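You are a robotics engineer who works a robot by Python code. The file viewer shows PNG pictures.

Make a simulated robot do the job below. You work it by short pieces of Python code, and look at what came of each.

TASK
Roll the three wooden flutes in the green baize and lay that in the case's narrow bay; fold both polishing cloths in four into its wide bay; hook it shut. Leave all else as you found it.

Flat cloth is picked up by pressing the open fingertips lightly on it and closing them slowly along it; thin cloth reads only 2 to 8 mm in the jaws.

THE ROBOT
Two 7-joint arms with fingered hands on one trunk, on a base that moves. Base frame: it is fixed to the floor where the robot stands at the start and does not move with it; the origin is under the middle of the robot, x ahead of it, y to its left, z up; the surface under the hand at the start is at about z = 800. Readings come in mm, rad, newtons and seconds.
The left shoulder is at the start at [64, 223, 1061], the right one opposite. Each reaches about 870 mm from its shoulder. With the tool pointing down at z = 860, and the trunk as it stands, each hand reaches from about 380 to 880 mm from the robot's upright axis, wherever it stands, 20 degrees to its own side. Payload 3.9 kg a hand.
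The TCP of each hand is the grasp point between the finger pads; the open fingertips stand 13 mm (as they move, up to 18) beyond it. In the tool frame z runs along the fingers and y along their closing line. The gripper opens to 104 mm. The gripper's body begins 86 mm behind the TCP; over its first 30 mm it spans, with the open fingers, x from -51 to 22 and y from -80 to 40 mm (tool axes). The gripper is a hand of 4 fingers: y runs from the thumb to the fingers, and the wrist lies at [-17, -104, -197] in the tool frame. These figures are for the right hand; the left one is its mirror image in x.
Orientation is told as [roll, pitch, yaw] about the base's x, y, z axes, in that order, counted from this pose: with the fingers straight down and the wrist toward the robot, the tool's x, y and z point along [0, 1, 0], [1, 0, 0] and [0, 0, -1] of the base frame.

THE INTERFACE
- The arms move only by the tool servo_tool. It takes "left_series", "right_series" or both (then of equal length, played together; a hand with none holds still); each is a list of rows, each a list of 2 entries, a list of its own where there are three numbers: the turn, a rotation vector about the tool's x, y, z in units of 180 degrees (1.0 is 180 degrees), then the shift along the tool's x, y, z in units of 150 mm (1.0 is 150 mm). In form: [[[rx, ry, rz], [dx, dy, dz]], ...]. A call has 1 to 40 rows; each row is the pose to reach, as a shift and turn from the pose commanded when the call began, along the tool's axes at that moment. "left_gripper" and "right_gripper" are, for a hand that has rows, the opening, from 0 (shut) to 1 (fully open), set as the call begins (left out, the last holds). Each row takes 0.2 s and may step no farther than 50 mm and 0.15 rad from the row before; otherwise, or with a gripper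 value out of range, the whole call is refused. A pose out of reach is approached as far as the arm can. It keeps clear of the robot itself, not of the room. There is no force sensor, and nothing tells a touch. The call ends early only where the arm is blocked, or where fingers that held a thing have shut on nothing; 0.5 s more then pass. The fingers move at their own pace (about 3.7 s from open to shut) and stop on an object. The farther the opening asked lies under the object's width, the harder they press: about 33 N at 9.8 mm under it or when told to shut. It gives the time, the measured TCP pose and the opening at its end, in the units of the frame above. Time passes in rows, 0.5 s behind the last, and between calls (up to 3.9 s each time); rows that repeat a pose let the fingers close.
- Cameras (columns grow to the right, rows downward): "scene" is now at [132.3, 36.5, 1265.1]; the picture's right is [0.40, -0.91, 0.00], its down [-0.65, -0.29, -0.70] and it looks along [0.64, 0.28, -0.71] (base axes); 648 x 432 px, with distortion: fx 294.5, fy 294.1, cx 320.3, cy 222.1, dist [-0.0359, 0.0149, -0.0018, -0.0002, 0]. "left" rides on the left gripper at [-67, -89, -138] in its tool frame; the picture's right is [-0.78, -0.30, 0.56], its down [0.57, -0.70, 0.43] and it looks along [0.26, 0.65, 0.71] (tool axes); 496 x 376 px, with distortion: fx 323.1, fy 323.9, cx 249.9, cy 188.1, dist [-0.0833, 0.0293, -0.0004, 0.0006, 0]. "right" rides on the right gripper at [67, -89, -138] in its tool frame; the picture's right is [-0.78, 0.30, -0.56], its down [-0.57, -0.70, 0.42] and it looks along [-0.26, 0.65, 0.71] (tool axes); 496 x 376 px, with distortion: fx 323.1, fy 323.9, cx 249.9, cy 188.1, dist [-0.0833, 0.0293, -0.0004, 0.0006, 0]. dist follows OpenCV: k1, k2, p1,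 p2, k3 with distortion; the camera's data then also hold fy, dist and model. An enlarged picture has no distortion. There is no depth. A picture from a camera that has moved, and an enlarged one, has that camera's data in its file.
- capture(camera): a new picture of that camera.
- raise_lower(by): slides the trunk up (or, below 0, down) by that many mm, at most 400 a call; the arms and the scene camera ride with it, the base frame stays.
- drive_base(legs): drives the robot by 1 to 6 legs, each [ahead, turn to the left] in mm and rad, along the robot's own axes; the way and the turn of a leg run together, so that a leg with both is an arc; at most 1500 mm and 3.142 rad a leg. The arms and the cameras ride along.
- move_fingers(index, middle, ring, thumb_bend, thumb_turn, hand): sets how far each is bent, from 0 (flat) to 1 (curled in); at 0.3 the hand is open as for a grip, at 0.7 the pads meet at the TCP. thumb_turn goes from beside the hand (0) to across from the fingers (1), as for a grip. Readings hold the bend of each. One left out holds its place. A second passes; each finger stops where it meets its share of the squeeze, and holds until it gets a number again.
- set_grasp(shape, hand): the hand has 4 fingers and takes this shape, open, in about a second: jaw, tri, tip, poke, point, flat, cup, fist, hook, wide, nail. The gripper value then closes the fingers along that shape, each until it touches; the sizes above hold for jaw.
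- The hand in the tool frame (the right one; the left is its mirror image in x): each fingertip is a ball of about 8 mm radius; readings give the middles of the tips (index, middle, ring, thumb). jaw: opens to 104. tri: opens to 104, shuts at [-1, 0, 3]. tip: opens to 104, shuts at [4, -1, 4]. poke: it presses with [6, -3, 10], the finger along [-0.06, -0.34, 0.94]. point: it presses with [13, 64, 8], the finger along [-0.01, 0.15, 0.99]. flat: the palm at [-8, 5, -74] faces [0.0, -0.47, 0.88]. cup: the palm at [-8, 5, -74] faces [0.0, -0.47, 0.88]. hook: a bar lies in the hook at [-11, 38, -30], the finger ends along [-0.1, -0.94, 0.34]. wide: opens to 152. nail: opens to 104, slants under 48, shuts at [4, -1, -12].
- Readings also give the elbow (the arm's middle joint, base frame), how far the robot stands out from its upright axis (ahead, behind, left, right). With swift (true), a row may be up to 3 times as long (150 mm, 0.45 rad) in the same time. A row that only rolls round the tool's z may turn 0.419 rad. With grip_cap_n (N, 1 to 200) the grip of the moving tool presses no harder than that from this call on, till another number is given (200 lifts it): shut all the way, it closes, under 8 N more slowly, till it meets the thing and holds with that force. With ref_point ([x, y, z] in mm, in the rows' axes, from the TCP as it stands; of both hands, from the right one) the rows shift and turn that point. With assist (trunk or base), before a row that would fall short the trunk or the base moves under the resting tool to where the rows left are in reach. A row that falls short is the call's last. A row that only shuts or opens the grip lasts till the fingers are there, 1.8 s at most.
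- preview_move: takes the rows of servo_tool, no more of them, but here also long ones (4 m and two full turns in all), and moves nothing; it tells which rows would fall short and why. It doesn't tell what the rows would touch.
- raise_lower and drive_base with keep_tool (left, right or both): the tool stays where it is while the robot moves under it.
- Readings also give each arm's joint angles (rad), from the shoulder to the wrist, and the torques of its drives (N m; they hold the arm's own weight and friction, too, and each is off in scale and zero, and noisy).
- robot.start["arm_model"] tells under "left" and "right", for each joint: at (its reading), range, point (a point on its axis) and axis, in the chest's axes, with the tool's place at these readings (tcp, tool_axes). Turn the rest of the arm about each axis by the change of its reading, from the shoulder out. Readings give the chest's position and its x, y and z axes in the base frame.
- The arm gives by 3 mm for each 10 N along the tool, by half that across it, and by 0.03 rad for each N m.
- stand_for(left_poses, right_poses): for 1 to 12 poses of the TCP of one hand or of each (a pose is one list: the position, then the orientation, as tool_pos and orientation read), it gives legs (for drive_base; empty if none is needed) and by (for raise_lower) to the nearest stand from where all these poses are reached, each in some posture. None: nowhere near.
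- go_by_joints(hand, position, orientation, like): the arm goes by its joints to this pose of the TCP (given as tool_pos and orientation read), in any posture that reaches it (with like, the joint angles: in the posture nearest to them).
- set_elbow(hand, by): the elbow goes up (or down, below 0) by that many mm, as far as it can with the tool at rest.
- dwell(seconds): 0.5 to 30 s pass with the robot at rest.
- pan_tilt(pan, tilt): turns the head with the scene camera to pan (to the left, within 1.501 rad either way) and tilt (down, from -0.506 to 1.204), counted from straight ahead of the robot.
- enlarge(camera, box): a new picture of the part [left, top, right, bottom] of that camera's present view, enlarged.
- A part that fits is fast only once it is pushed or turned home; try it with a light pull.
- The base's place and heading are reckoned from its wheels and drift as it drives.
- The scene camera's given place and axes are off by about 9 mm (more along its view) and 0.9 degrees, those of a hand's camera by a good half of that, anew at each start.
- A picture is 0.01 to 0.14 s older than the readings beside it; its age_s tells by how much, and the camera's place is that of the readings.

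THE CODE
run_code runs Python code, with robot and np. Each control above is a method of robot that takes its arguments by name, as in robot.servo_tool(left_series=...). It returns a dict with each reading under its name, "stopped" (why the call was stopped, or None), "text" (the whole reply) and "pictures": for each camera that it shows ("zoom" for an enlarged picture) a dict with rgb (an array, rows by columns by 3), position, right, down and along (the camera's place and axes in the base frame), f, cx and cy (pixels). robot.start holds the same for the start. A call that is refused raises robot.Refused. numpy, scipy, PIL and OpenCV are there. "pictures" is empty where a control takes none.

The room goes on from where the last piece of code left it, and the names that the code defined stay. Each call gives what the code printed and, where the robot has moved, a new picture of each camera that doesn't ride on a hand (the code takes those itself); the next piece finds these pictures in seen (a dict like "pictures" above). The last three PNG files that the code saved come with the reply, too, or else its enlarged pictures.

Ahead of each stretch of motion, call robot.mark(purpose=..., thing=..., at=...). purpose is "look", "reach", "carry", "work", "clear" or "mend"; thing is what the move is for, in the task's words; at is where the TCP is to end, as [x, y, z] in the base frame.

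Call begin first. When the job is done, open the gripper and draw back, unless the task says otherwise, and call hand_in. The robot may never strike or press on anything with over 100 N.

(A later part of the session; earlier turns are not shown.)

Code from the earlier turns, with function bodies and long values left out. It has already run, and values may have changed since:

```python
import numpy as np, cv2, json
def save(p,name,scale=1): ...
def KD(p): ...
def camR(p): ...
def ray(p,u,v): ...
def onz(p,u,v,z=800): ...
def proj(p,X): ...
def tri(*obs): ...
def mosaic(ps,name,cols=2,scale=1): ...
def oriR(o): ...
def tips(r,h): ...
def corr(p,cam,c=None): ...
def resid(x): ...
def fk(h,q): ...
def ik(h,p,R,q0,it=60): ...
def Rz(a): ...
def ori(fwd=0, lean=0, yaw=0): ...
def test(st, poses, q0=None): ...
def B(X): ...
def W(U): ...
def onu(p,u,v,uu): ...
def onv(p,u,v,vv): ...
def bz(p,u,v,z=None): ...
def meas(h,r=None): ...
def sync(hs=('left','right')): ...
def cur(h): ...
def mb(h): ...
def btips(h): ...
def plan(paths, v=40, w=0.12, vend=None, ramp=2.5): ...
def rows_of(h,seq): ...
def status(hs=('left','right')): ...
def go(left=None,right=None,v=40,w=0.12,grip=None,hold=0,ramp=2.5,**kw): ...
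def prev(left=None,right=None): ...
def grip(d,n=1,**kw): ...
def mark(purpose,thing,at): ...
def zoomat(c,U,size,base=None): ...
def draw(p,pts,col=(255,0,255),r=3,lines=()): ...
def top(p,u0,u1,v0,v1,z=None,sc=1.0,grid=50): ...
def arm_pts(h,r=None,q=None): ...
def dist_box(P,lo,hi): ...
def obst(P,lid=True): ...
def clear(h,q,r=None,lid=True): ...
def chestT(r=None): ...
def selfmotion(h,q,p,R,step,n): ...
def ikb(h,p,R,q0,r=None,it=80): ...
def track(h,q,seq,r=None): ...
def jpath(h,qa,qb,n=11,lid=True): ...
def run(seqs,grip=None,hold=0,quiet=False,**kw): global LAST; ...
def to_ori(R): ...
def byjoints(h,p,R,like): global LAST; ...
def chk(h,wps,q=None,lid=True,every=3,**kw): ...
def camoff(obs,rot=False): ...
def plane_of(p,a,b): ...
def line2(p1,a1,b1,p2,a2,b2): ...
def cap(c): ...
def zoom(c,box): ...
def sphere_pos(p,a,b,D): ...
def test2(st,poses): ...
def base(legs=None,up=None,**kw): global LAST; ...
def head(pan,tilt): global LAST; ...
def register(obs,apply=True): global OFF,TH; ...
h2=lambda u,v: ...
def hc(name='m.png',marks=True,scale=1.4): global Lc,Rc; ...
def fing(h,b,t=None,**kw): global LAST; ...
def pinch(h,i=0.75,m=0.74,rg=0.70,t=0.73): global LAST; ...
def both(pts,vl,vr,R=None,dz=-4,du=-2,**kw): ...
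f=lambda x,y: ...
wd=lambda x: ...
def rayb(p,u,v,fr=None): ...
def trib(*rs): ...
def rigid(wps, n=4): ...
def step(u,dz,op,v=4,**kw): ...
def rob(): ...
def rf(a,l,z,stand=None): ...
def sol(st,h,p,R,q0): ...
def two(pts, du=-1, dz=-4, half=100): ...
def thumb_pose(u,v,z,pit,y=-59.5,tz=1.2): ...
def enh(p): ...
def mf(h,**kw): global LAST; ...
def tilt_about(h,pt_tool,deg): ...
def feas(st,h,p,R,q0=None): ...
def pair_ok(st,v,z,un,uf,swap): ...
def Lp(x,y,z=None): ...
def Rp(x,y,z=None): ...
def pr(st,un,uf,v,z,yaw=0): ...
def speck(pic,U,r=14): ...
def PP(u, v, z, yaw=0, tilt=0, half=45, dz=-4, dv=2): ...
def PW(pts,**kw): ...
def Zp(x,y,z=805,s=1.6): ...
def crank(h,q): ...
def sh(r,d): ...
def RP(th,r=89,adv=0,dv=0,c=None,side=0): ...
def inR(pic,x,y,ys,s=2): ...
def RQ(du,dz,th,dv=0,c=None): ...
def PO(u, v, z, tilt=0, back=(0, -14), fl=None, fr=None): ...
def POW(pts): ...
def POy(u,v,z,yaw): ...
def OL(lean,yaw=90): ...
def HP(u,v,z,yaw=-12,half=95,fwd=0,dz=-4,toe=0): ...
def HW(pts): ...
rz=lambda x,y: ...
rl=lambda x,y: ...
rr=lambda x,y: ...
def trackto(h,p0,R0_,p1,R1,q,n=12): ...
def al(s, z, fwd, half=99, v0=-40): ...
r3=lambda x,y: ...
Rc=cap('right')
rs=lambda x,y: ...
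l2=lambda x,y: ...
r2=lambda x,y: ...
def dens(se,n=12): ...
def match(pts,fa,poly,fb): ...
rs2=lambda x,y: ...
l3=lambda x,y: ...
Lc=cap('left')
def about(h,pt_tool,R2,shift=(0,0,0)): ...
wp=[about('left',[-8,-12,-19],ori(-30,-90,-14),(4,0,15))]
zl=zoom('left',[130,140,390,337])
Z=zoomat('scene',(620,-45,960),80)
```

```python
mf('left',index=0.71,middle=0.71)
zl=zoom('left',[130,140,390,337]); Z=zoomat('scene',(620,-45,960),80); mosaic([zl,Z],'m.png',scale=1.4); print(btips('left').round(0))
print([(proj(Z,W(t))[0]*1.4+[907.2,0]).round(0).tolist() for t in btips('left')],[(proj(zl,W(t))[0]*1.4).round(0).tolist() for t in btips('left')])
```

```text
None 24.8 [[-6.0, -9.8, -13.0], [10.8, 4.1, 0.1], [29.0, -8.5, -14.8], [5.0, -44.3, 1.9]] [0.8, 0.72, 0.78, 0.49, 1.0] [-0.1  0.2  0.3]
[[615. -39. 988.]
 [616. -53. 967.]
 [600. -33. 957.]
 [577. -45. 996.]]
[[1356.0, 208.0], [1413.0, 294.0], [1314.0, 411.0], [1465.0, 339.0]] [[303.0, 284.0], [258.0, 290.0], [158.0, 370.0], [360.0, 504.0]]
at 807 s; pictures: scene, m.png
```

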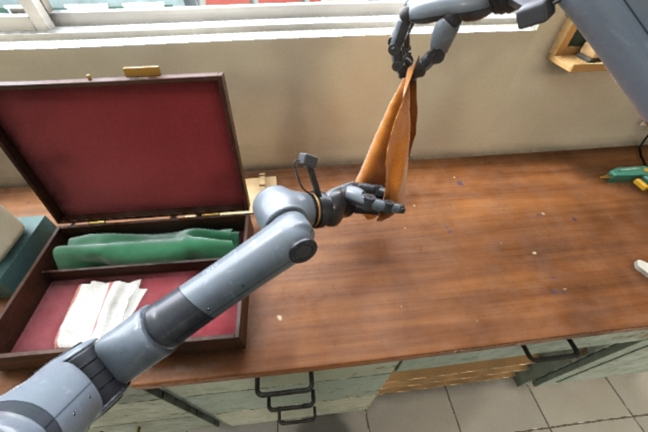

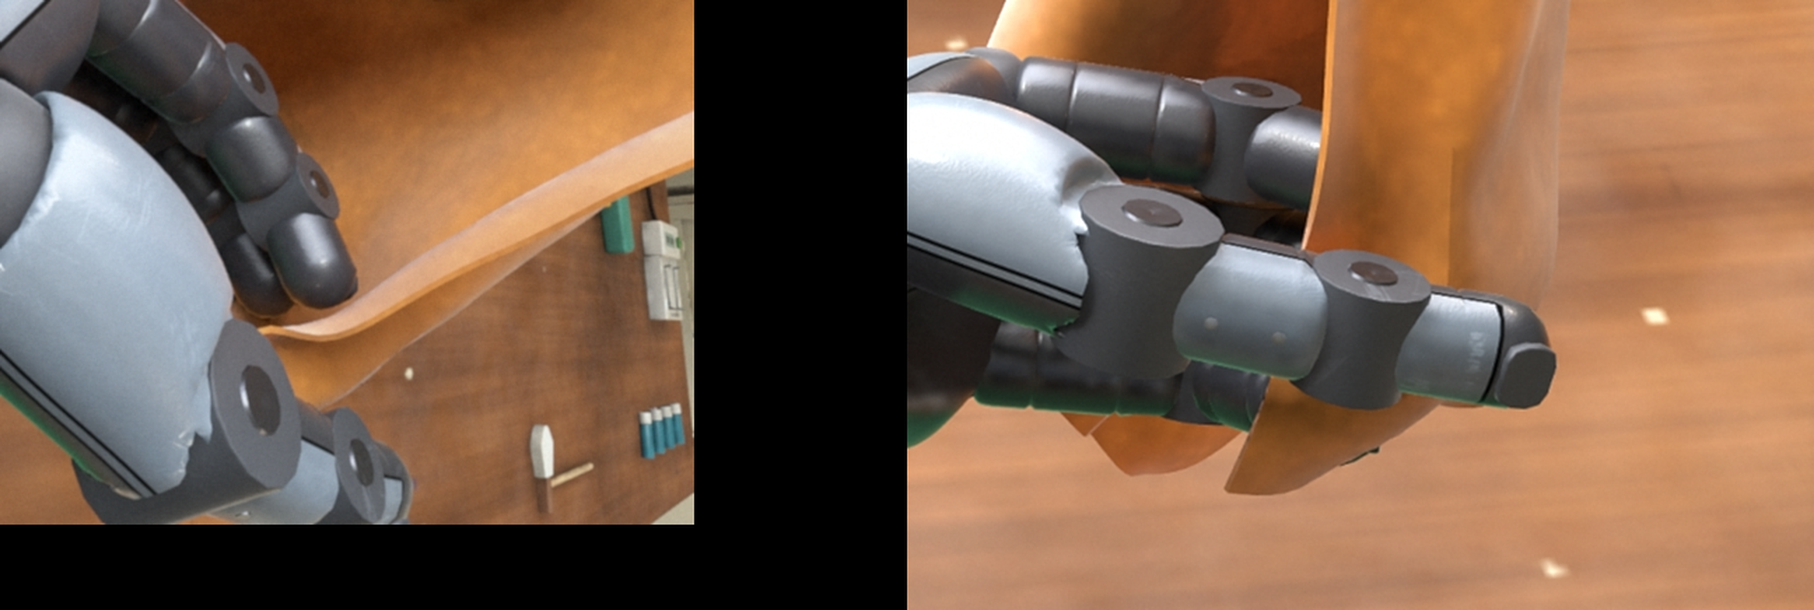

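```python
p,Rl=mb('left')
sg=dens([(1227,490),(1268,385),(1304,245),(1320,190),(1328,110),(1330,10)],20)
for pt in [(262,330),(300,336),(345,333),(420,292),(550,220)]:
    best=min(((trib(l3(*pt),rs2(*s)),s) for s in sg),key=lambda a:a[0][1][0]); X=best[0][0]; print(pt,X.round(0),best[0][1],best[1].round(0),'tool',(Rl.T@(X-p)).round(0))
for pt in [(1227,490),(1280,493),(1380,448),(1268,385)]:
    o,d=rs2(*pt)
    for y in (-24,-16,-8):
        t=(y-Rl[:,1]@(o-p))/(Rl[:,1]@d); X=o+t*d; print(pt,(Rl.T@(X-p)).round(0),X.round(0),round(np.linalg.norm(X-mb('right')[0])))
print(mb('right')[0]-p, np.linalg.norm(mb('right')[0]-p))
```

```text
(262, 330) [607. -28. 987.] [0.0, 0.0] [1302.  252.] tool [  0. -19. -21.]
(300, 336) [606. -28. 995.] [0.1, 0.1] [1311.  222.] tool [ -6. -24. -21.]
(345, 333) [ 606.  -28. 1004.] [0.0, 0.0] [1321.  177.] tool [-14. -28. -21.]
(420, 292) [ 612.  -29. 1018.] [0.1, 0.1] [1329.   84.] tool [-29. -30. -22.]
(550, 220) [ 619.  -29. 1035.] [5.4, 5.4] [1330.   10.] tool [-47. -33. -24.]
(1227, 490) [ 39. -24. -29.] [585. -15. 956.] 247
(1227, 490) [ 42. -16. -28.] [591. -18. 950.] 249
(1227, 490) [ 44.  -8. -27.] [596. -20. 944.] 252
(1280, 493) [ 39. -24. -20.] [583. -24. 956.] 246
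(1280, 493) [ 41. -16. -19.] [589. -26. 950.] 249
(1280, 493) [ 44.  -8. -18.] [594. -28. 944.] 252
(1380, 448) [ 30. -24.  -5.] [584. -39. 964.] 237
(1380, 448) [ 32. -16.  -4.] [590. -42. 958.] 239
(1380, 448) [34. -8. -3.] [595. -44. 952.] 242
(1268, 385) [ 21. -24. -24.] [593. -22. 972.] 228
(1268, 385) [ 23. -16. -24.] [599. -24. 966.] 231
(1268, 385) [ 25.  -8. -23.] [604. -26. 960.] 234
[ 77.6  -6.2 194.4] 209.41301296719837
at 807 s; pictures: none, as the robot has not moved
```

```python
p,Rl=cur('left'); T=p+Rl@[9,0,0]
mark('mend','orange polishing cloth',T)
go(left=[(T,Rl)],v=6)
mf('left',thumb_bend=0.66,index=0.73,middle=0.73,ring=0.74)
pinch('left')
zl=zoom('left',[130,140,390,337]); Z=zoomat('scene',(620,-45,960),80); mosaic([zl,Z],'m.png',scale=1.4); print(btips('left').round(0))
```

```text
stopped: None {} t 808.7 chest 1160.2
l tcp [613.3 -52.5 970.4] dev [ 0.  -0.3  0.5] rot dev 0.001 w 36.5 elbow [357.9 435.2 930. ] q [0.33, 0.56, -0.62, 2.05, 0.82, -0.63, 1.87]
None 2.2 [[-7.3, 0.6, 0.1], [11.4, 1.8, -1.4], [29.4, -0.9, -6.2], [1.6, -14.2, 3.9]] [0.73, 0.73, 0.74, 0.66, 1.0] [-0.1 -0.3  0.5]
None 0.7 [[-7.4, 2.5, -0.2], [11.0, 0.8, -1.5], [29.3, 8.3, 0.1], [-0.4, -11.8, 3.8]] [0.73, 0.73, 0.7, 0.68, 1.0] [-0.1 -0.3  0.5]
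[[619. -54. 976.]
 [609. -50. 960.]
 [606. -51. 941.]
 [603. -54. 977.]]
at 811 s; pictures: scene, m.png
```

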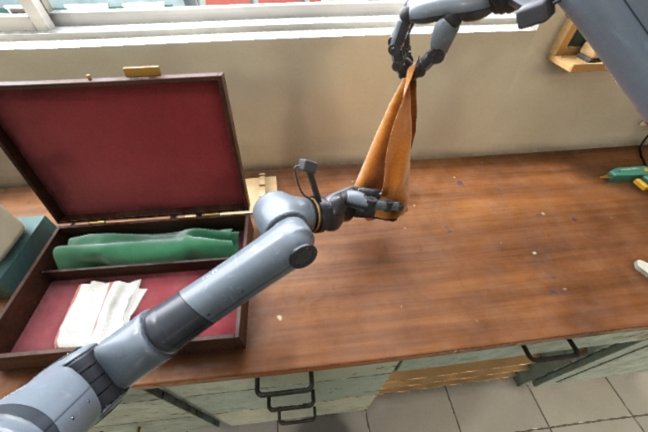

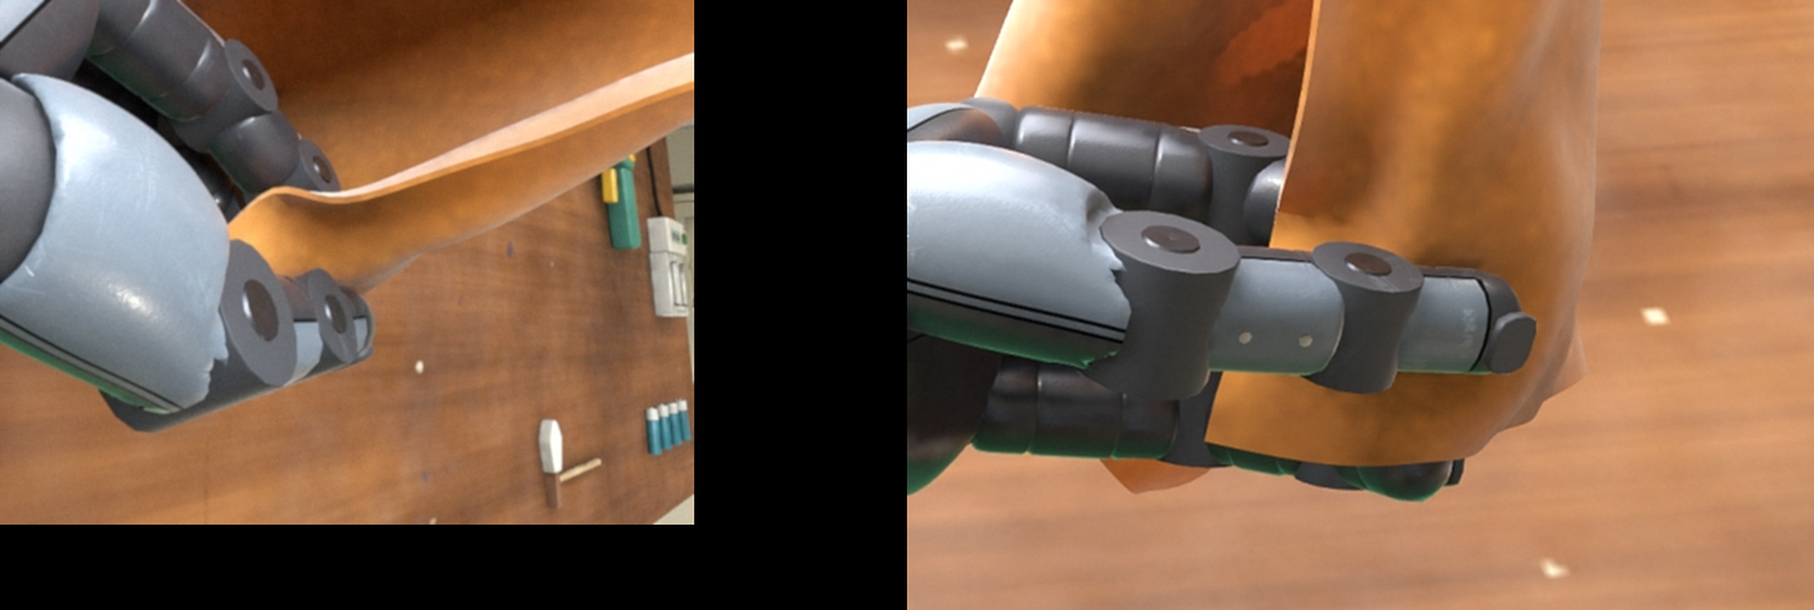

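```python
L=[((620,0,995),ori(-20,-70,-12)),((635,42,1045),ori(-8,-35,-10)),((655,56,1085),ori(5,0,-8))]
R=[((680,-85,1160),ori(12,-8,35)),((652,-125,1125),ori(8,-3,10)),((625,-159,1088),ori(5,0,-8))]
pl=plan({'left':L,'right':R},v=22,w=0.11); print([round(float(np.linalg.norm(a[0]-b[0]))) for a,b in zip(pl['left'],pl['right'])])
ql=chk('left',L,every=3,v=22); qr=chk('right',R,every=3,v=22)
mark('mend','orange polishing cloth',L[-1][0])
run(pl,None,3)
hc('m.png'); S=cap('scene'); Z=zoomat('scene',(640,-50,970),280); save(Z,'z.png',1.6)
```

```text
[214, 208, 202, 196, 192, 188, 185, 184, 184, 186, 188, 193, 198, 204, 210, 215, 217]
0 [614.  -44.7 972.7] [0.34, 0.6, -0.62, 2.06, 0.84, -0.64, 1.85] mg 0.45 el [362.2 443.9 936.9] {'case': 65, 'bench': 96, 'wall': 330, 'lid': 156}
3 [619.9  -0.7 994.5] [0.45, 0.84, -0.58, 2.16, 0.97, -0.78, 1.7] mg 0.35 el [392.5 487.2 990.4] {'case': 98, 'bench': 148, 'wall': 318, 'lid': 144}
6 [ 627.5   27.2 1022. ] [0.63, 0.98, -0.59, 2.2, 1.04, -1.0, 1.6] mg 0.31 el [ 425.4  498.8 1046. ] {'case': 147, 'bench': 204, 'wall': 313, 'lid': 147}
9 [ 636.4   43.7 1048.5] [0.87, 1.02, -0.68, 2.2, 1.04, -1.27, 1.53] mg 0.31 el [ 457.4  484.3 1095.1] {'case': 196, 'bench': 253, 'wall': 317, 'lid': 167}
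12 [ 646.7   53.3 1070.9] [1.11, 0.99, -0.82, 2.17, 0.97, -1.53, 1.46] mg 0.35 el [ 484.4  452.8 1136.2] {'case': 237, 'bench': 294, 'wall': 330, 'lid': 202}
15 [ 655.   56. 1085.] [1.27, 0.92, -0.95, 2.12, 0.88, -1.7, 1.42] mg 0.31 el [ 499.7  421.6 1162.3] {'case': 263, 'bench': 320, 'wall': 341, 'lid': 231}
0 [ 693.3  -63.  1171.2] [1.22, 0.85, -0.57, 1.7, 1.48, -1.24, -0.19] mg 0.76 el [ 319.8 -303.6 1152.7] {'case': 547, 'bench': 316, 'wall': 294, 'lid': 400}
3 [ 678.4  -87.5 1158.4] [1.18, 0.95, -0.62, 1.87, 1.26, -1.26, 0.22] mg 0.64 el [ 297.9 -322.9 1152.6] {'case': 532, 'bench': 320, 'wall': 323, 'lid': 408}
6 [ 655.9 -119.8 1130.1] [1.11, 1.03, -0.65, 2.0, 1.1, -1.36, 0.61] mg 0.52 el [ 275.5 -338.6 1147.2] {'case': 507, 'bench': 320, 'wall': 348, 'lid': 420}
9 [ 629.1 -154.  1093.7] [1.01, 1.1, -0.66, 2.1, 0.98, -1.46, 0.93] mg 0.41 el [ 249.5 -352.8 1137.3] {'case': 484, 'bench': 319, 'wall': 372, 'lid': 436}
10 [ 625. -159. 1088.] [0.99, 1.11, -0.67, 2.12, 0.97, -1.48, 0.97] mg 0.40 el [ 245.4 -354.7 1135.6] {'case': 481, 'bench': 319, 'wall': 376, 'lid': 438}
stopped: None {} t 815.2 chest 1160.1
l tcp [ 655.    56.2 1085.8] dev [-0.   0.2  0.8] rot dev 0.005 w 0.6 elbow [ 499.8  419.8 1159. ] q [1.26, 0.91, -0.94, 2.11, 0.87, -1.72, 1.41]
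r tcp [ 625.1 -159.1 1088.5] dev [ 0.1 -0.1  0.5] rot dev 0.003 w 0.0 elbow [ 245.4 -354.5 1135. ] q [0.99, 1.11, -0.66, 2.12, 0.97, -1.48, 0.97]
at 816 s; pictures: scene, m.png, z.png
```

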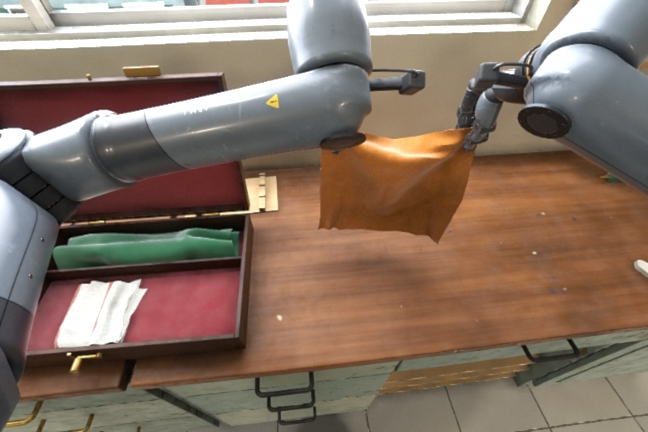

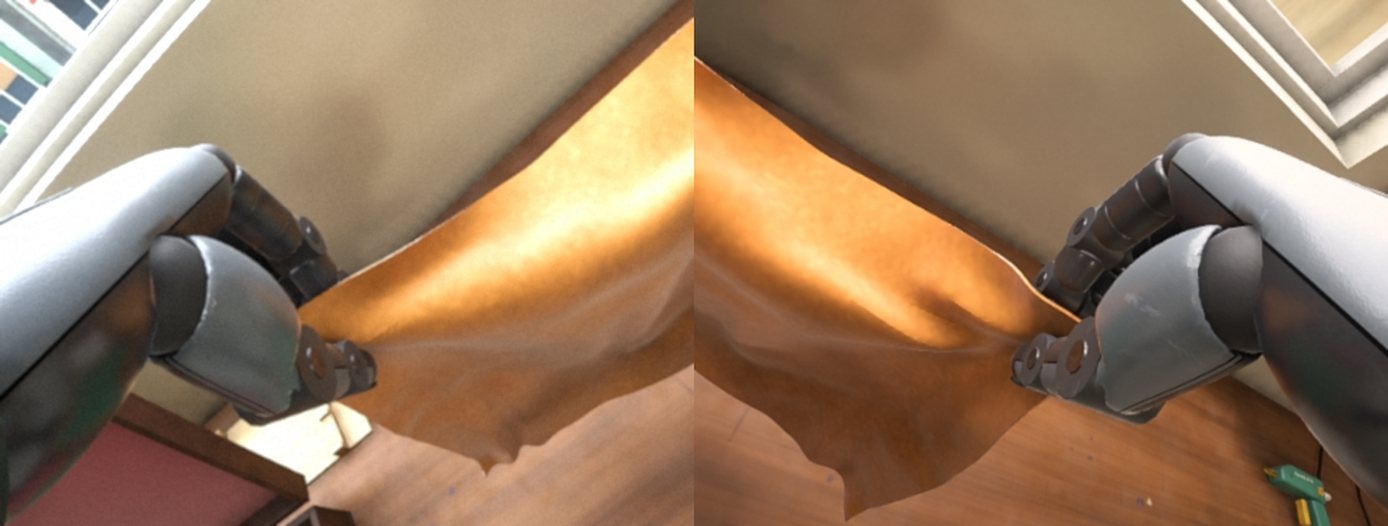

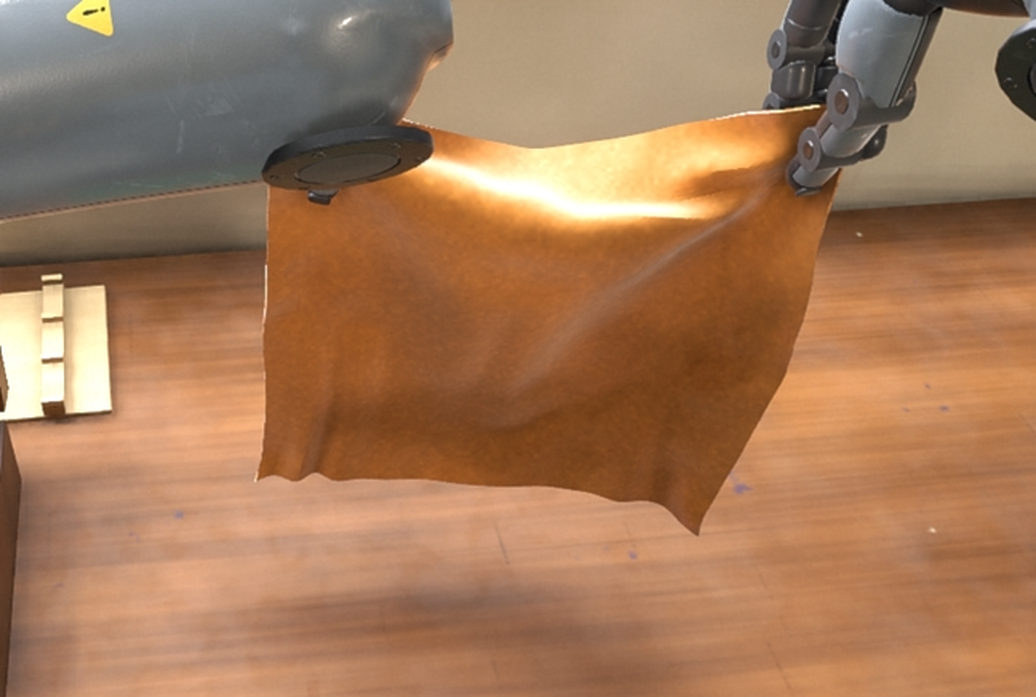

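```python
rz=lambda x,y: rayb(Z,x/1.6,y/1.6); rl=lambda x,y: rayb(Lc,x/1.4,y/1.4); rr=lambda x,y: rayb(Rc,(x-694.4)/1.4,y/1.4)
print('LL',trib(rz(255,481),rl(486,477))); print('LR',trib(rz(698,535),rr(846,521)))
print('top from left'); 
sg=dens([(400,120),(460,135),(535,149),(620,138),(700,122),(760,112),(820,104)],20)
E=[]
for f,pts in ((rl,[(400,250),(470,205),(540,155),(600,100),(690,18)]),(rr,[(696,58),(760,100),(830,155),(900,195),(1000,255),(1035,292),(1078,320)])):
    for pt in pts:
        best=min(((trib(f(*pt),rz(*s)),s) for s in sg),key=lambda a:a[0][1][0]); print(pt,best[0][0].round(0),best[0][1],best[1].round(0))
for h in ('left','right'): print(btips(h).round(0))
```

```text
LL (array([659.1,  88.4, 858.7]), [2.1, 2.1])
LR (array([ 579.7, -158.1,  871.7]), [0.4, 0.4])
top from left
(400, 250) [ 661.   14. 1096.] [0.2, 0.2] [409. 122.]
(470, 205) [ 669.  -16. 1082.] [0.0, 0.0] [468. 136.]
(540, 155) [ 677.  -53. 1067.] [0.4, 0.4] [535. 149.]
(600, 100) [ 674.  -82. 1071.] [0.1, 0.1] [598. 141.]
(690, 18) [ 662. -114. 1085.] [0.3, 0.3] [679. 126.]
(696, 58) [ 658.   -7. 1090.] [0.1, 0.1] [457. 134.]
(760, 100) [ 666.  -25. 1080.] [0.1, 0.1] [488. 140.]
(830, 155) [ 665.  -55. 1076.] [0.0, 0.0] [548. 147.]
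(900, 195) [ 661.  -84. 1081.] [0.1, 0.1] [616. 139.]
(1000, 255) [ 640. -124. 1102.] [0.1, 0.1] [728. 117.]
(1035, 292) [ 620. -132. 1117.] [0.2, 0.2] [779. 109.]
(1078, 320) [ 614. -146. 1122.] [0.5, 0.5] [820. 104.]
[[ 656.   49. 1086.]
 [ 657.   67. 1087.]
 [ 667.   84. 1087.]
 [ 645.   57. 1081.]]
[[ 628. -153. 1090.]
 [ 625. -170. 1090.]
 [ 629. -190. 1089.]
 [ 615. -159. 1085.]]
at 816 s; pictures: none, as the robot has not moved
```

```python
def al(s,z,fwd,half=112,v0=-50,dz=-7,yaw=-8): return (s,v0+(s-620)*np.tan(np.radians(yaw)),z,yaw,half,fwd,dz,0)
P=[al(605,1068,6,110,dz=-4),al(572,1046,8,111),al(606,1020,8),al(655,993,8),al(708,964,8),al(758,934,8)]
L,R=HW(P)
ql=chk('left',L,every=4,v=20); qr=chk('right',R,every=4,v=20)
mark('work','orange polishing cloth',L[-1][0])
go(left=L,right=R,v=[18,16,18,22,22,22],hold=1)
hc('m.png'); S=cap('scene'); Z=zoomat('scene',(690,-60,830),260); save(Z,'z.png',1.6)
```

```text
0 [ 647.9   57.  1082. ] [1.25, 0.92, -0.94, 2.14, 0.87, -1.72, 1.43] mg 0.29 el [ 499.1  422.7 1157.1] {'case': 258, 'bench': 315, 'wall': 349, 'lid': 236}
4 [ 587.8   66.6 1044.2] [1.15, 0.96, -1.02, 2.38, 0.73, -1.78, 1.59] mg 0.13 el [ 490.3  440.3 1137. ] {'case': 238, 'bench': 295, 'wall': 416, 'lid': 243}
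8 [ 652.5   58.6 1002.6] [1.12, 0.93, -1.1, 2.17, 0.63, -1.59, 1.51] mg 0.34 el [ 489.4  437.4 1123.9] {'case': 225, 'bench': 282, 'wall': 351, 'lid': 222}
12 [720.5  49.  965.8] [1.12, 0.86, -1.16, 1.91, 0.59, -1.41, 1.43] mg 0.60 el [ 494.3  418.5 1113.1] {'case': 206, 'bench': 256, 'wall': 283, 'lid': 174}
16 [773.6  41.5 934. ] [1.14, 0.77, -1.2, 1.67, 0.57, -1.26, 1.36] mg 0.74 el [ 499.1  394.3 1104. ] {'case': 187, 'bench': 225, 'wall': 230, 'lid': 148}
0 [ 618.4 -158.7 1083.7] [0.97, 1.13, -0.65, 2.15, 0.96, -1.47, 0.98] mg 0.37 el [ 239.5 -357.1 1133.2] {'case': 477, 'bench': 319, 'wall': 383, 'lid': 441}
4 [ 557.  -153.2 1041. ] [0.71, 1.29, -0.59, 2.42, 0.84, -1.38, 1.11] mg 0.09 el [ 174.6 -378.1 1123.4] {'case': 443, 'bench': 323, 'wall': 451, 'lid': 469}
8 [ 619.  -163.   996.8] [0.77, 1.13, -0.75, 2.19, 0.71, -1.29, 1.04] mg 0.33 el [ 210.5 -361.6 1095.2] {'case': 417, 'bench': 277, 'wall': 389, 'lid': 438}
12 [ 688.3 -172.7  959.3] [0.86, 0.96, -0.85, 1.89, 0.65, -1.18, 0.96] mg 0.63 el [ 252.9 -335.6 1077.2] {'case': 401, 'bench': 245, 'wall': 320, 'lid': 402}
16 [ 742.4 -180.3  927. ] [0.93, 0.82, -0.92, 1.61, 0.63, -1.06, 0.89] mg 0.90 el [ 286.8 -308.1 1068.1] {'case': 389, 'bench': 226, 'wall': 266, 'lid': 375}
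stopped: None {} t 820.4 chest 1160.9
l tcp [773.8  41.5 934.6] dev [ 0.2 -0.   0.6] rot dev 0.004 w 0.6 elbow [ 499.8  394.3 1107.1] q [1.14, 0.77, -1.21, 1.67, 0.58, -1.26, 1.36]
r tcp [ 742.6 -180.   927.5] dev [0.2 0.3 0.5] rot dev 0.003 w 0.1 elbow [ 287.4 -307.6 1066.9] q [0.92, 0.82, -0.91, 1.61, 0.63, -1.07, 0.89]
at 821 s; pictures: scene, m.png, z.png
```

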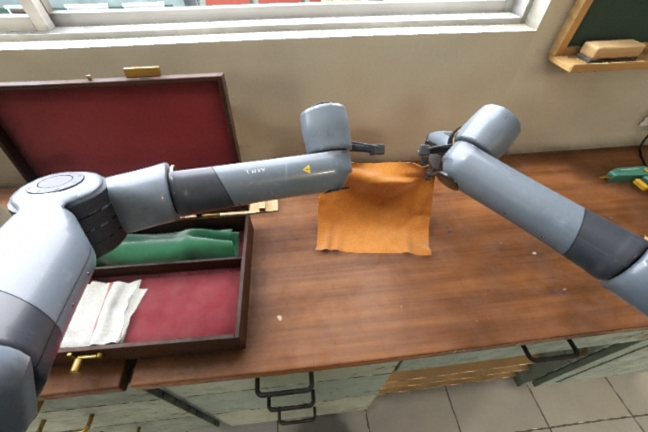

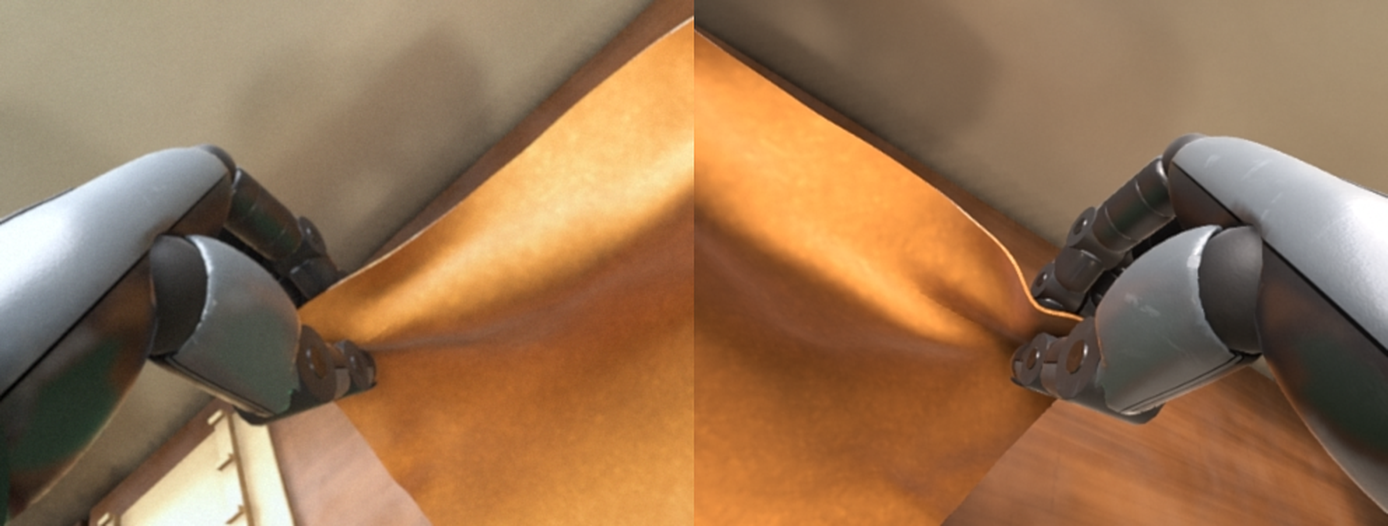

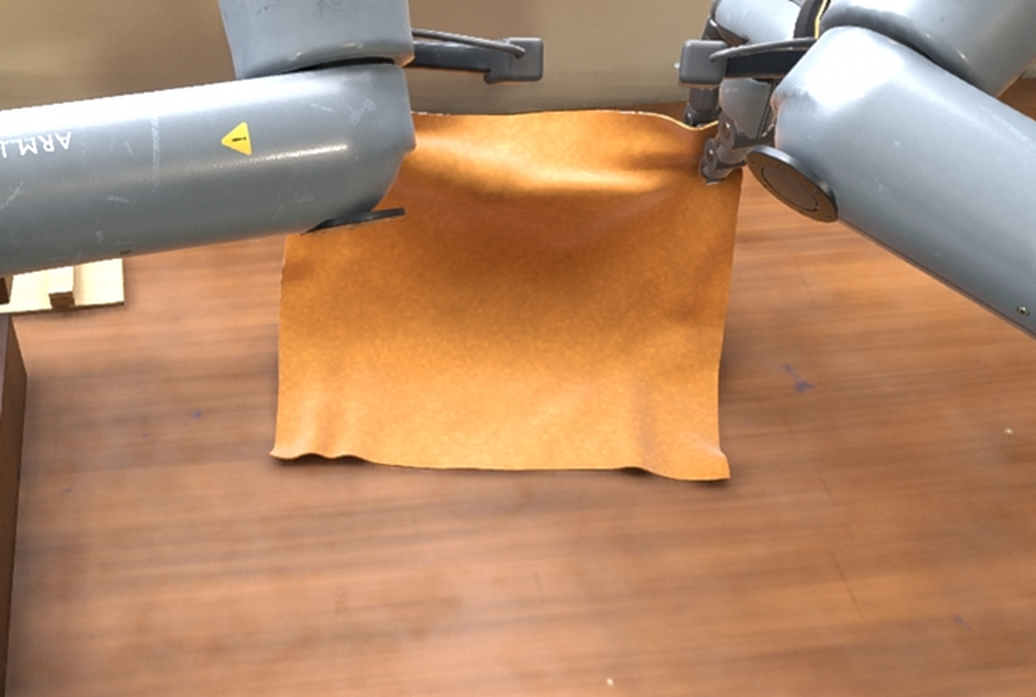

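```python
for nm,pt,z in (('LL',(269,455),803),('LR',(730,479),802),('hem1',(400,466),799),('hem2',(520,470),799),('hem3',(600,469),799),('hem4',(690,480),799),('left edge',(277,400),799),('left edge',(279,340),801),('right edge',(718,420),799),('right edge',(719,370),801)):
    print(nm,Zp(*pt,z))
# camera offset check with the right thumb
tp=btips('right')[3]; print(tp,(proj(Z,W(tp))[0]*1.6).round(0))
zt=zoomat('scene',tp,50); save(zt,'z.png',1.4); print((proj(zt,W(tp))[0]*1.4).round(0), (proj(zt,W(tp+[0,10,0]))[0]*1.4).round(0),(proj(zt,W(tp+[10,0,0]))[0]*1.4).round(0))
```

```text
LL [645.5  94.4 803. ]
LR [ 600.2 -171.2  802. ]
hem1 [632.1  17.9 799. ]
hem2 [621.6 -52.  799. ]
hem3 [617.3 -99.1 799. ]
hem4 [ 604.  -149.3  799. ]
left edge [689.8  85.4 799. ]
left edge [737.6  79.3 801. ]
right edge [ 645.2 -181.   799. ]
right edge [ 682.3 -194.4  801. ]
[ 732.6 -179.5  923.2] [722. 170.]
[460. 309.] [385. 314.] [433. 259.]
at 821 s; pictures: z.png
```

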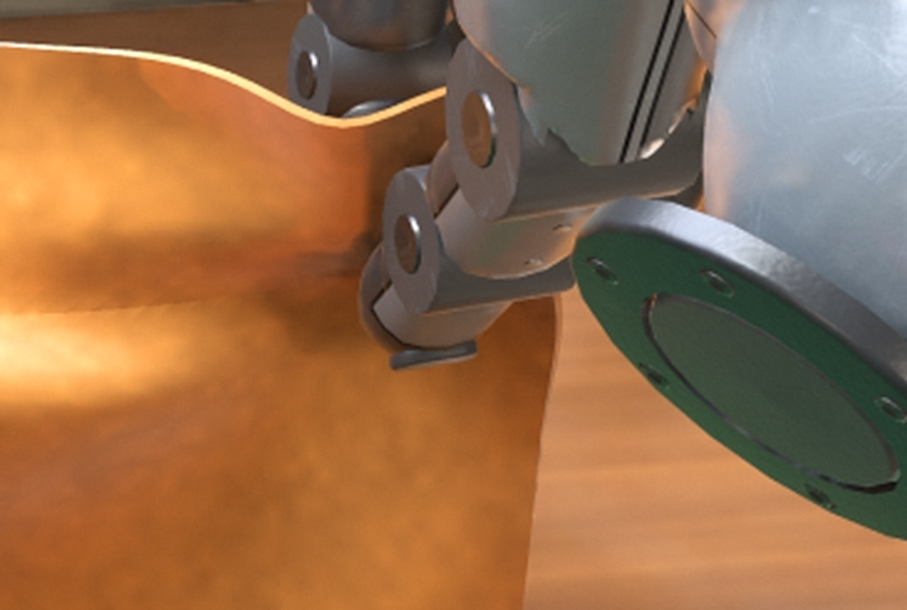

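```python
HC=np.array([619.5,-42.,0]); HY=-9.6
def FP(s,h,fwd,lat=(109,-117),d=7,HC_=None,yaw=None,dl=(0,0)):
    yaw=HY if yaw is None else yaw; c=HC if HC_ is None else HC_
    Q=Rz(np.radians(yaw)); th=np.arctan2(128-s,h)
    l=c+Q@[s+dl[0],lat[0],805+h]; r=c+Q@[s+dl[1]+d*np.sin(th),lat[1],801+h-d*np.cos(th)*min(1,max(0,(h-25)/30))]
    return (l,ori(fwd,0,yaw)),(r,ori(fwd,0,yaw))
def FW(pts,**kw):
    x=[FP(*p,**kw) for p in pts]; return [a for a,b in x],[b for a,b in x]
L,R=FW([(138,105,10),(112,96,14),(80,87,20),(54,66,27),(40,46,31)])
print([ (a[0].round(0).tolist(),b[0].round(0).tolist()) for a,b in zip(L,R)])
ql=chk('left',L,every=4,v=16); qr=chk('right',R,every=4,v=16)
mark('work','orange polishing cloth',L[-1][0])
go(left=L,right=R,v=15,hold=1)
hc('m.png'); S=cap('scene'); Z=zoomat('scene',(660,-50,820),230); save(Z,'z.png',1.6)
```

```text
[([774.0, 42.0, 910.0], [735.0, -180.0, 899.0]), ([748.0, 47.0, 901.0], [712.0, -176.0, 890.0]), ([717.0, 52.0, 892.0], [682.0, -171.0, 882.0]), ([691.0, 56.0, 871.0], [658.0, -167.0, 862.0]), ([677.0, 59.0, 851.0], [646.0, -165.0, 845.0])]
0 [773.7  41.6 927.9] [1.13, 0.77, -1.21, 1.67, 0.56, -1.24, 1.37] mg 0.77 el [ 498.6  395.6 1103.7] {'case': 182, 'bench': 218, 'wall': 230, 'lid': 147}
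4 [736.8  48.7 898. ] [1.01, 0.83, -1.28, 1.83, 0.27, -1.24, 1.54] mg 0.68 el [ 482.6  423.4 1079. ] {'case': 135, 'bench': 162, 'wall': 285, 'lid': 162}
8 [687.   57.1 866.3] [0.86, 0.85, -1.4, 1.94, -0.17, -1.31, 1.76] mg 0.58 el [ 459.9  443.5 1045.6] {'case': 68, 'bench': 88, 'wall': 358, 'lid': 199}
10 [677.1  58.8 851. ] [0.83, 0.83, -1.44, 1.92, -0.29, -1.32, 1.82] mg 0.60 el [ 453.7  444.2 1034.9] {'case': 47, 'bench': 63, 'wall': 373, 'lid': 206}
0 [ 742.2 -180.3  921.1] [0.91, 0.82, -0.92, 1.61, 0.61, -1.06, 0.9] mg 0.90 el [ 285.9 -307.  1064.2] {'case': 385, 'bench': 220, 'wall': 267, 'lid': 374}
4 [ 704.9 -175.1  888.2] [0.72, 0.88, -0.92, 1.78, 0.31, -0.98, 1.09] mg 0.73 el [ 239.7 -322.2 1033.7] {'case': 358, 'bench': 161, 'wall': 320, 'lid': 397}
8 [ 655.7 -166.8  859.3] [0.42, 0.9, -0.89, 1.9, -0.22, -0.85, 1.35] mg 0.61 el [ 170.6 -324.7  993.5] {'case': 340, 'bench': 82, 'wall': 395, 'lid': 420}
10 [ 645.5 -165.1  844.7] [0.34, 0.88, -0.88, 1.88, -0.38, -0.8, 1.43] mg 0.63 el [ 153.5 -318.5  980.1] {'case': 339, 'bench': 55, 'wall': 410, 'lid': 424}
stopped: None {} t 823.4 chest 1159.5
l tcp [677.4  58.3 851.9] dev [ 0.2 -0.5  0.9] rot dev 0.005 w 0.6 elbow [ 454.6  444.  1034.2] q [0.83, 0.83, -1.44, 1.92, -0.29, -1.32, 1.83]
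r tcp [ 645.6 -165.4  845. ] dev [ 0.1 -0.3  0.3] rot dev 0.003 w 0.0 elbow [ 153.8 -319.9  980.9] q [0.35, 0.89, -0.88, 1.89, -0.38, -0.8, 1.44]
at 824 s; pictures: scene, m.png, z.png
```

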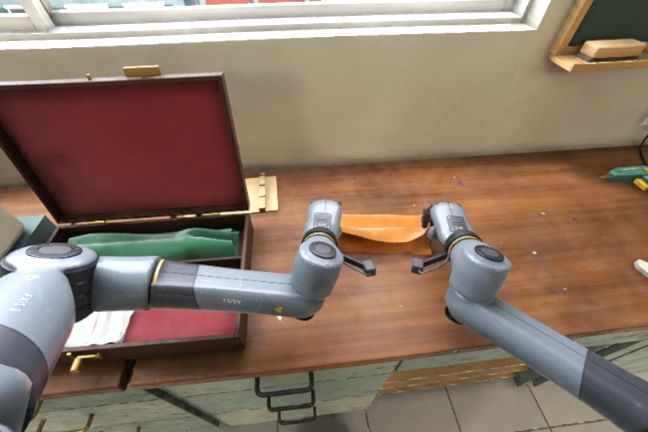

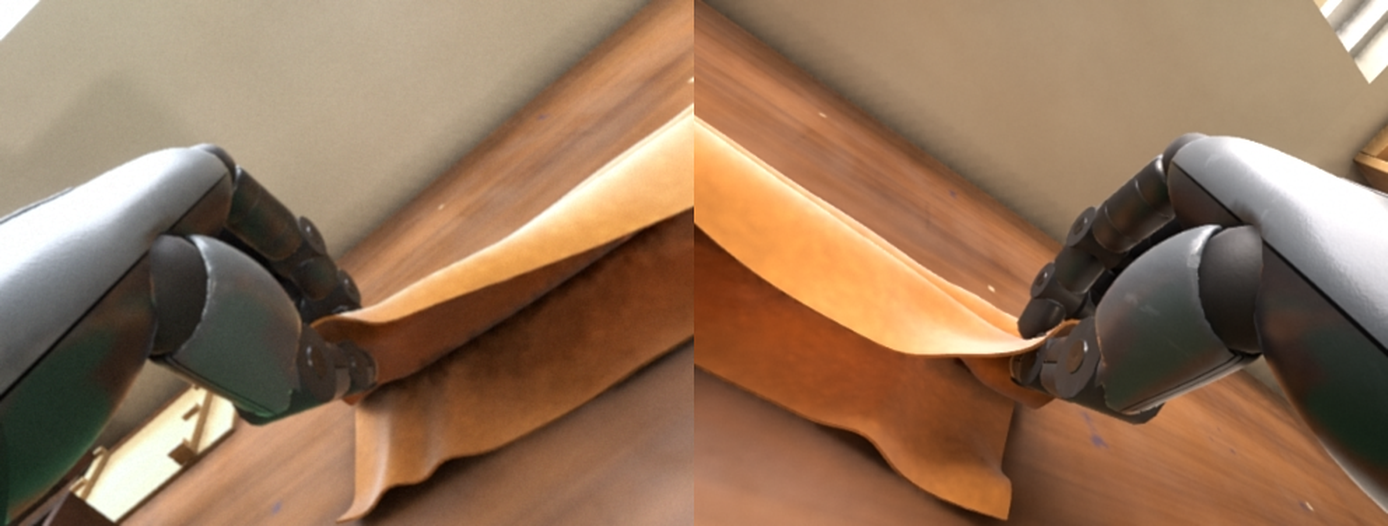

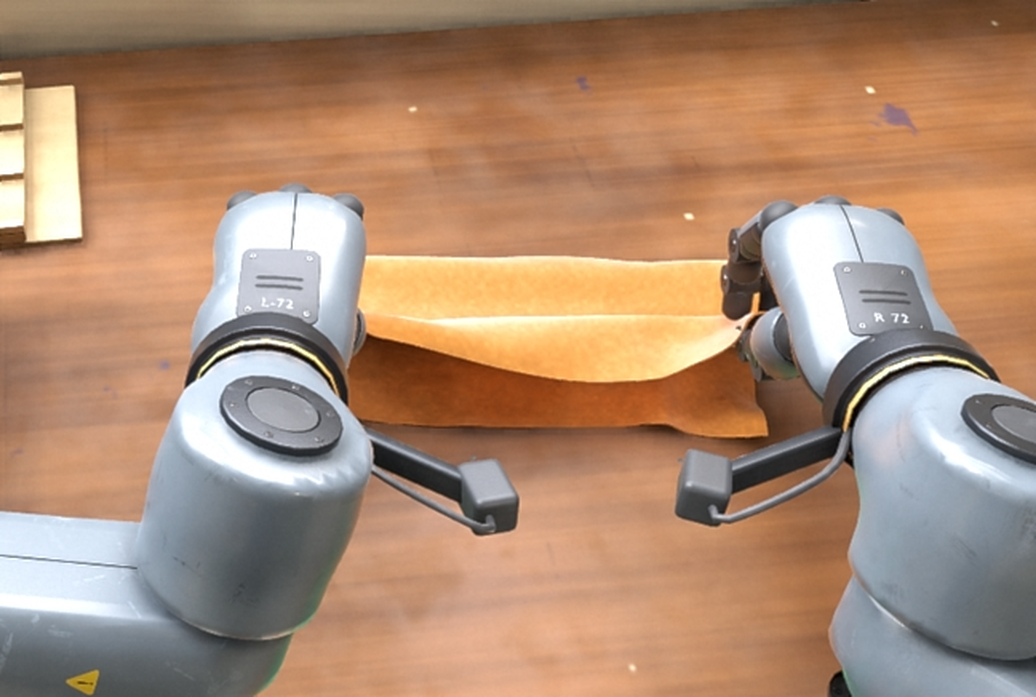

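```python
print('scene: hem',Zp(400,426,799),Zp(600,425,799),Zp(768,436,802),'fold',Zp(380,256,808),Zp(560,256,810),Zp(715,261,808))
print('left: LL',Lp(337,522,807),'hem',Lp(480,450,803),Lp(690,345,803),'edge',Lp(356,420,804))
print('right: LR',Rp(1007,519,803),'hem',Rp(920,487,800),Rp(700,372,800),'edge',Rp(1008,440,800),Rp(1014,410,800))
print(trib(rz(600,381),rr(790,292)),trib(rz(600,381),rr(760,272)))
sg=dens([(365,335),(420,346),(500,370),(590,382),(660,378),(710,358),(735,340)],20)
for f,pts in ((rl,[(380,322),(480,288),(580,253),(690,210)]),(rr,[(700,230),(780,287),(850,327),(910,354),(990,356)])):
    for pt in pts:
        best=min(((trib(f(*pt),rz(*s)),s) for s in sg),key=lambda a:a[0][1][0]); X=best[0][0]; print(pt,X.round(0),best[0][1],'s,lat',(Rz(np.radians(-HY))@(X-HC)).round(0))
```

```text
scene: hem [630.2  15.3 799. ] [619.6 -88.6 799. ] [ 601.5 -171.6  802. ] fold [742.9   8.1 808. ] [729.9 -93.7 810. ] [ 718.4 -181.4  808. ]
left: LL [652.2  99.6 807. ] hem [644.2  39.5 803. ] [627.1 -31.3 803. ] edge [705.1  85.2 804. ]
right: LR [ 599.7 -170.7  803. ] hem [ 603.3 -138.9  800. ] [614.1 -67.9 800. ] edge [ 638.2 -177.9  800. ] [ 657.6 -183.5  800. ]
(array([617.2, -78.7, 837.6]), [2.9, 2.9]) (array([606.4, -72.3, 849.3]), [5.1, 5.1])
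(380, 322) [637.  35. 867.] [0.0, 0.0] s,lat [  5.  79. 867.]
(480, 288) [635.   7. 858.] [0.2, 0.2] s,lat [  7.  51. 858.]
(580, 253) [628. -18. 851.] [0.4, 0.4] s,lat [  4.  25. 851.]
(690, 210) [623. -47. 843.] [0.1, 0.1] s,lat [  5.  -4. 843.]
(700, 230) [640. -47. 823.] [0.0, 0.0] s,lat [ 21.  -1. 823.]
(780, 287) [631. -74. 825.] [0.1, 0.1] s,lat [ 16. -30. 825.]
(850, 327) [629. -97. 824.] [0.2, 0.2] s,lat [ 18. -52. 824.]
(910, 354) [ 626. -116.  828.] [0.1, 0.1] s,lat [ 18. -72. 828.]
(990, 356) [ 625. -138.  841.] [0.2, 0.2] s,lat [ 21. -93. 841.]
at 824 s; pictures: none, as the robot has not moved
```

```python
L,R=FW([(37,33,32),(36,23,33)],lat=(110,-117),d=5)
ql=chk('left',L,every=4,v=10); qr=chk('right',R,every=4,v=10)
mark('work','orange polishing cloth',L[-1][0])
go(left=L,right=R,v=9,hold=1)
hc('m.png'); S=cap('scene'); Z=zoomat('scene',(660,-50,820),230); save(Z,'z.png',1.6)
```

```text
0 [676.1  59.4 847.3] [0.83, 0.83, -1.45, 1.91, -0.3, -1.32, 1.83] mg 0.60 el [ 453.5  444.4 1033. ] {'case': 43, 'bench': 58, 'wall': 374, 'lid': 207}
3 [673.3  60.5 828. ] [0.8, 0.81, -1.48, 1.86, -0.38, -1.31, 1.88] mg 0.65 el [ 448.9  442.1 1023.4] {'case': 23, 'bench': 33, 'wall': 380, 'lid': 207}
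0 [ 643.8 -164.8  841.6] [0.34, 0.88, -0.88, 1.88, -0.4, -0.8, 1.45] mg 0.63 el [ 151.9 -318.6  978.6] {'case': 339, 'bench': 51, 'wall': 412, 'lid': 424}
3 [ 640.3 -164.2  824. ] [0.29, 0.85, -0.87, 1.83, -0.52, -0.75, 1.51] mg 0.68 el [ 143.2 -310.7  967.5] {'case': 341, 'bench': 26, 'wall': 418, 'lid': 425}
stopped: None {} t 825.0 chest 1159.5
l tcp [673.5  60.1 828.6] dev [ 0.2 -0.3  0.6] rot dev 0.004 w 0.4 elbow [ 447.7  442.3 1021. ] q [0.79, 0.8, -1.47, 1.86, -0.39, -1.31, 1.88]
r tcp [ 640.7 -164.2  824.3] dev [ 0.5 -0.   0.3] rot dev 0.002 w 0.0 elbow [ 142.8 -309.3  966.1] q [0.29, 0.84, -0.87, 1.83, -0.52, -0.75, 1.5]
at 826 s; pictures: scene, m.png, z.png
```

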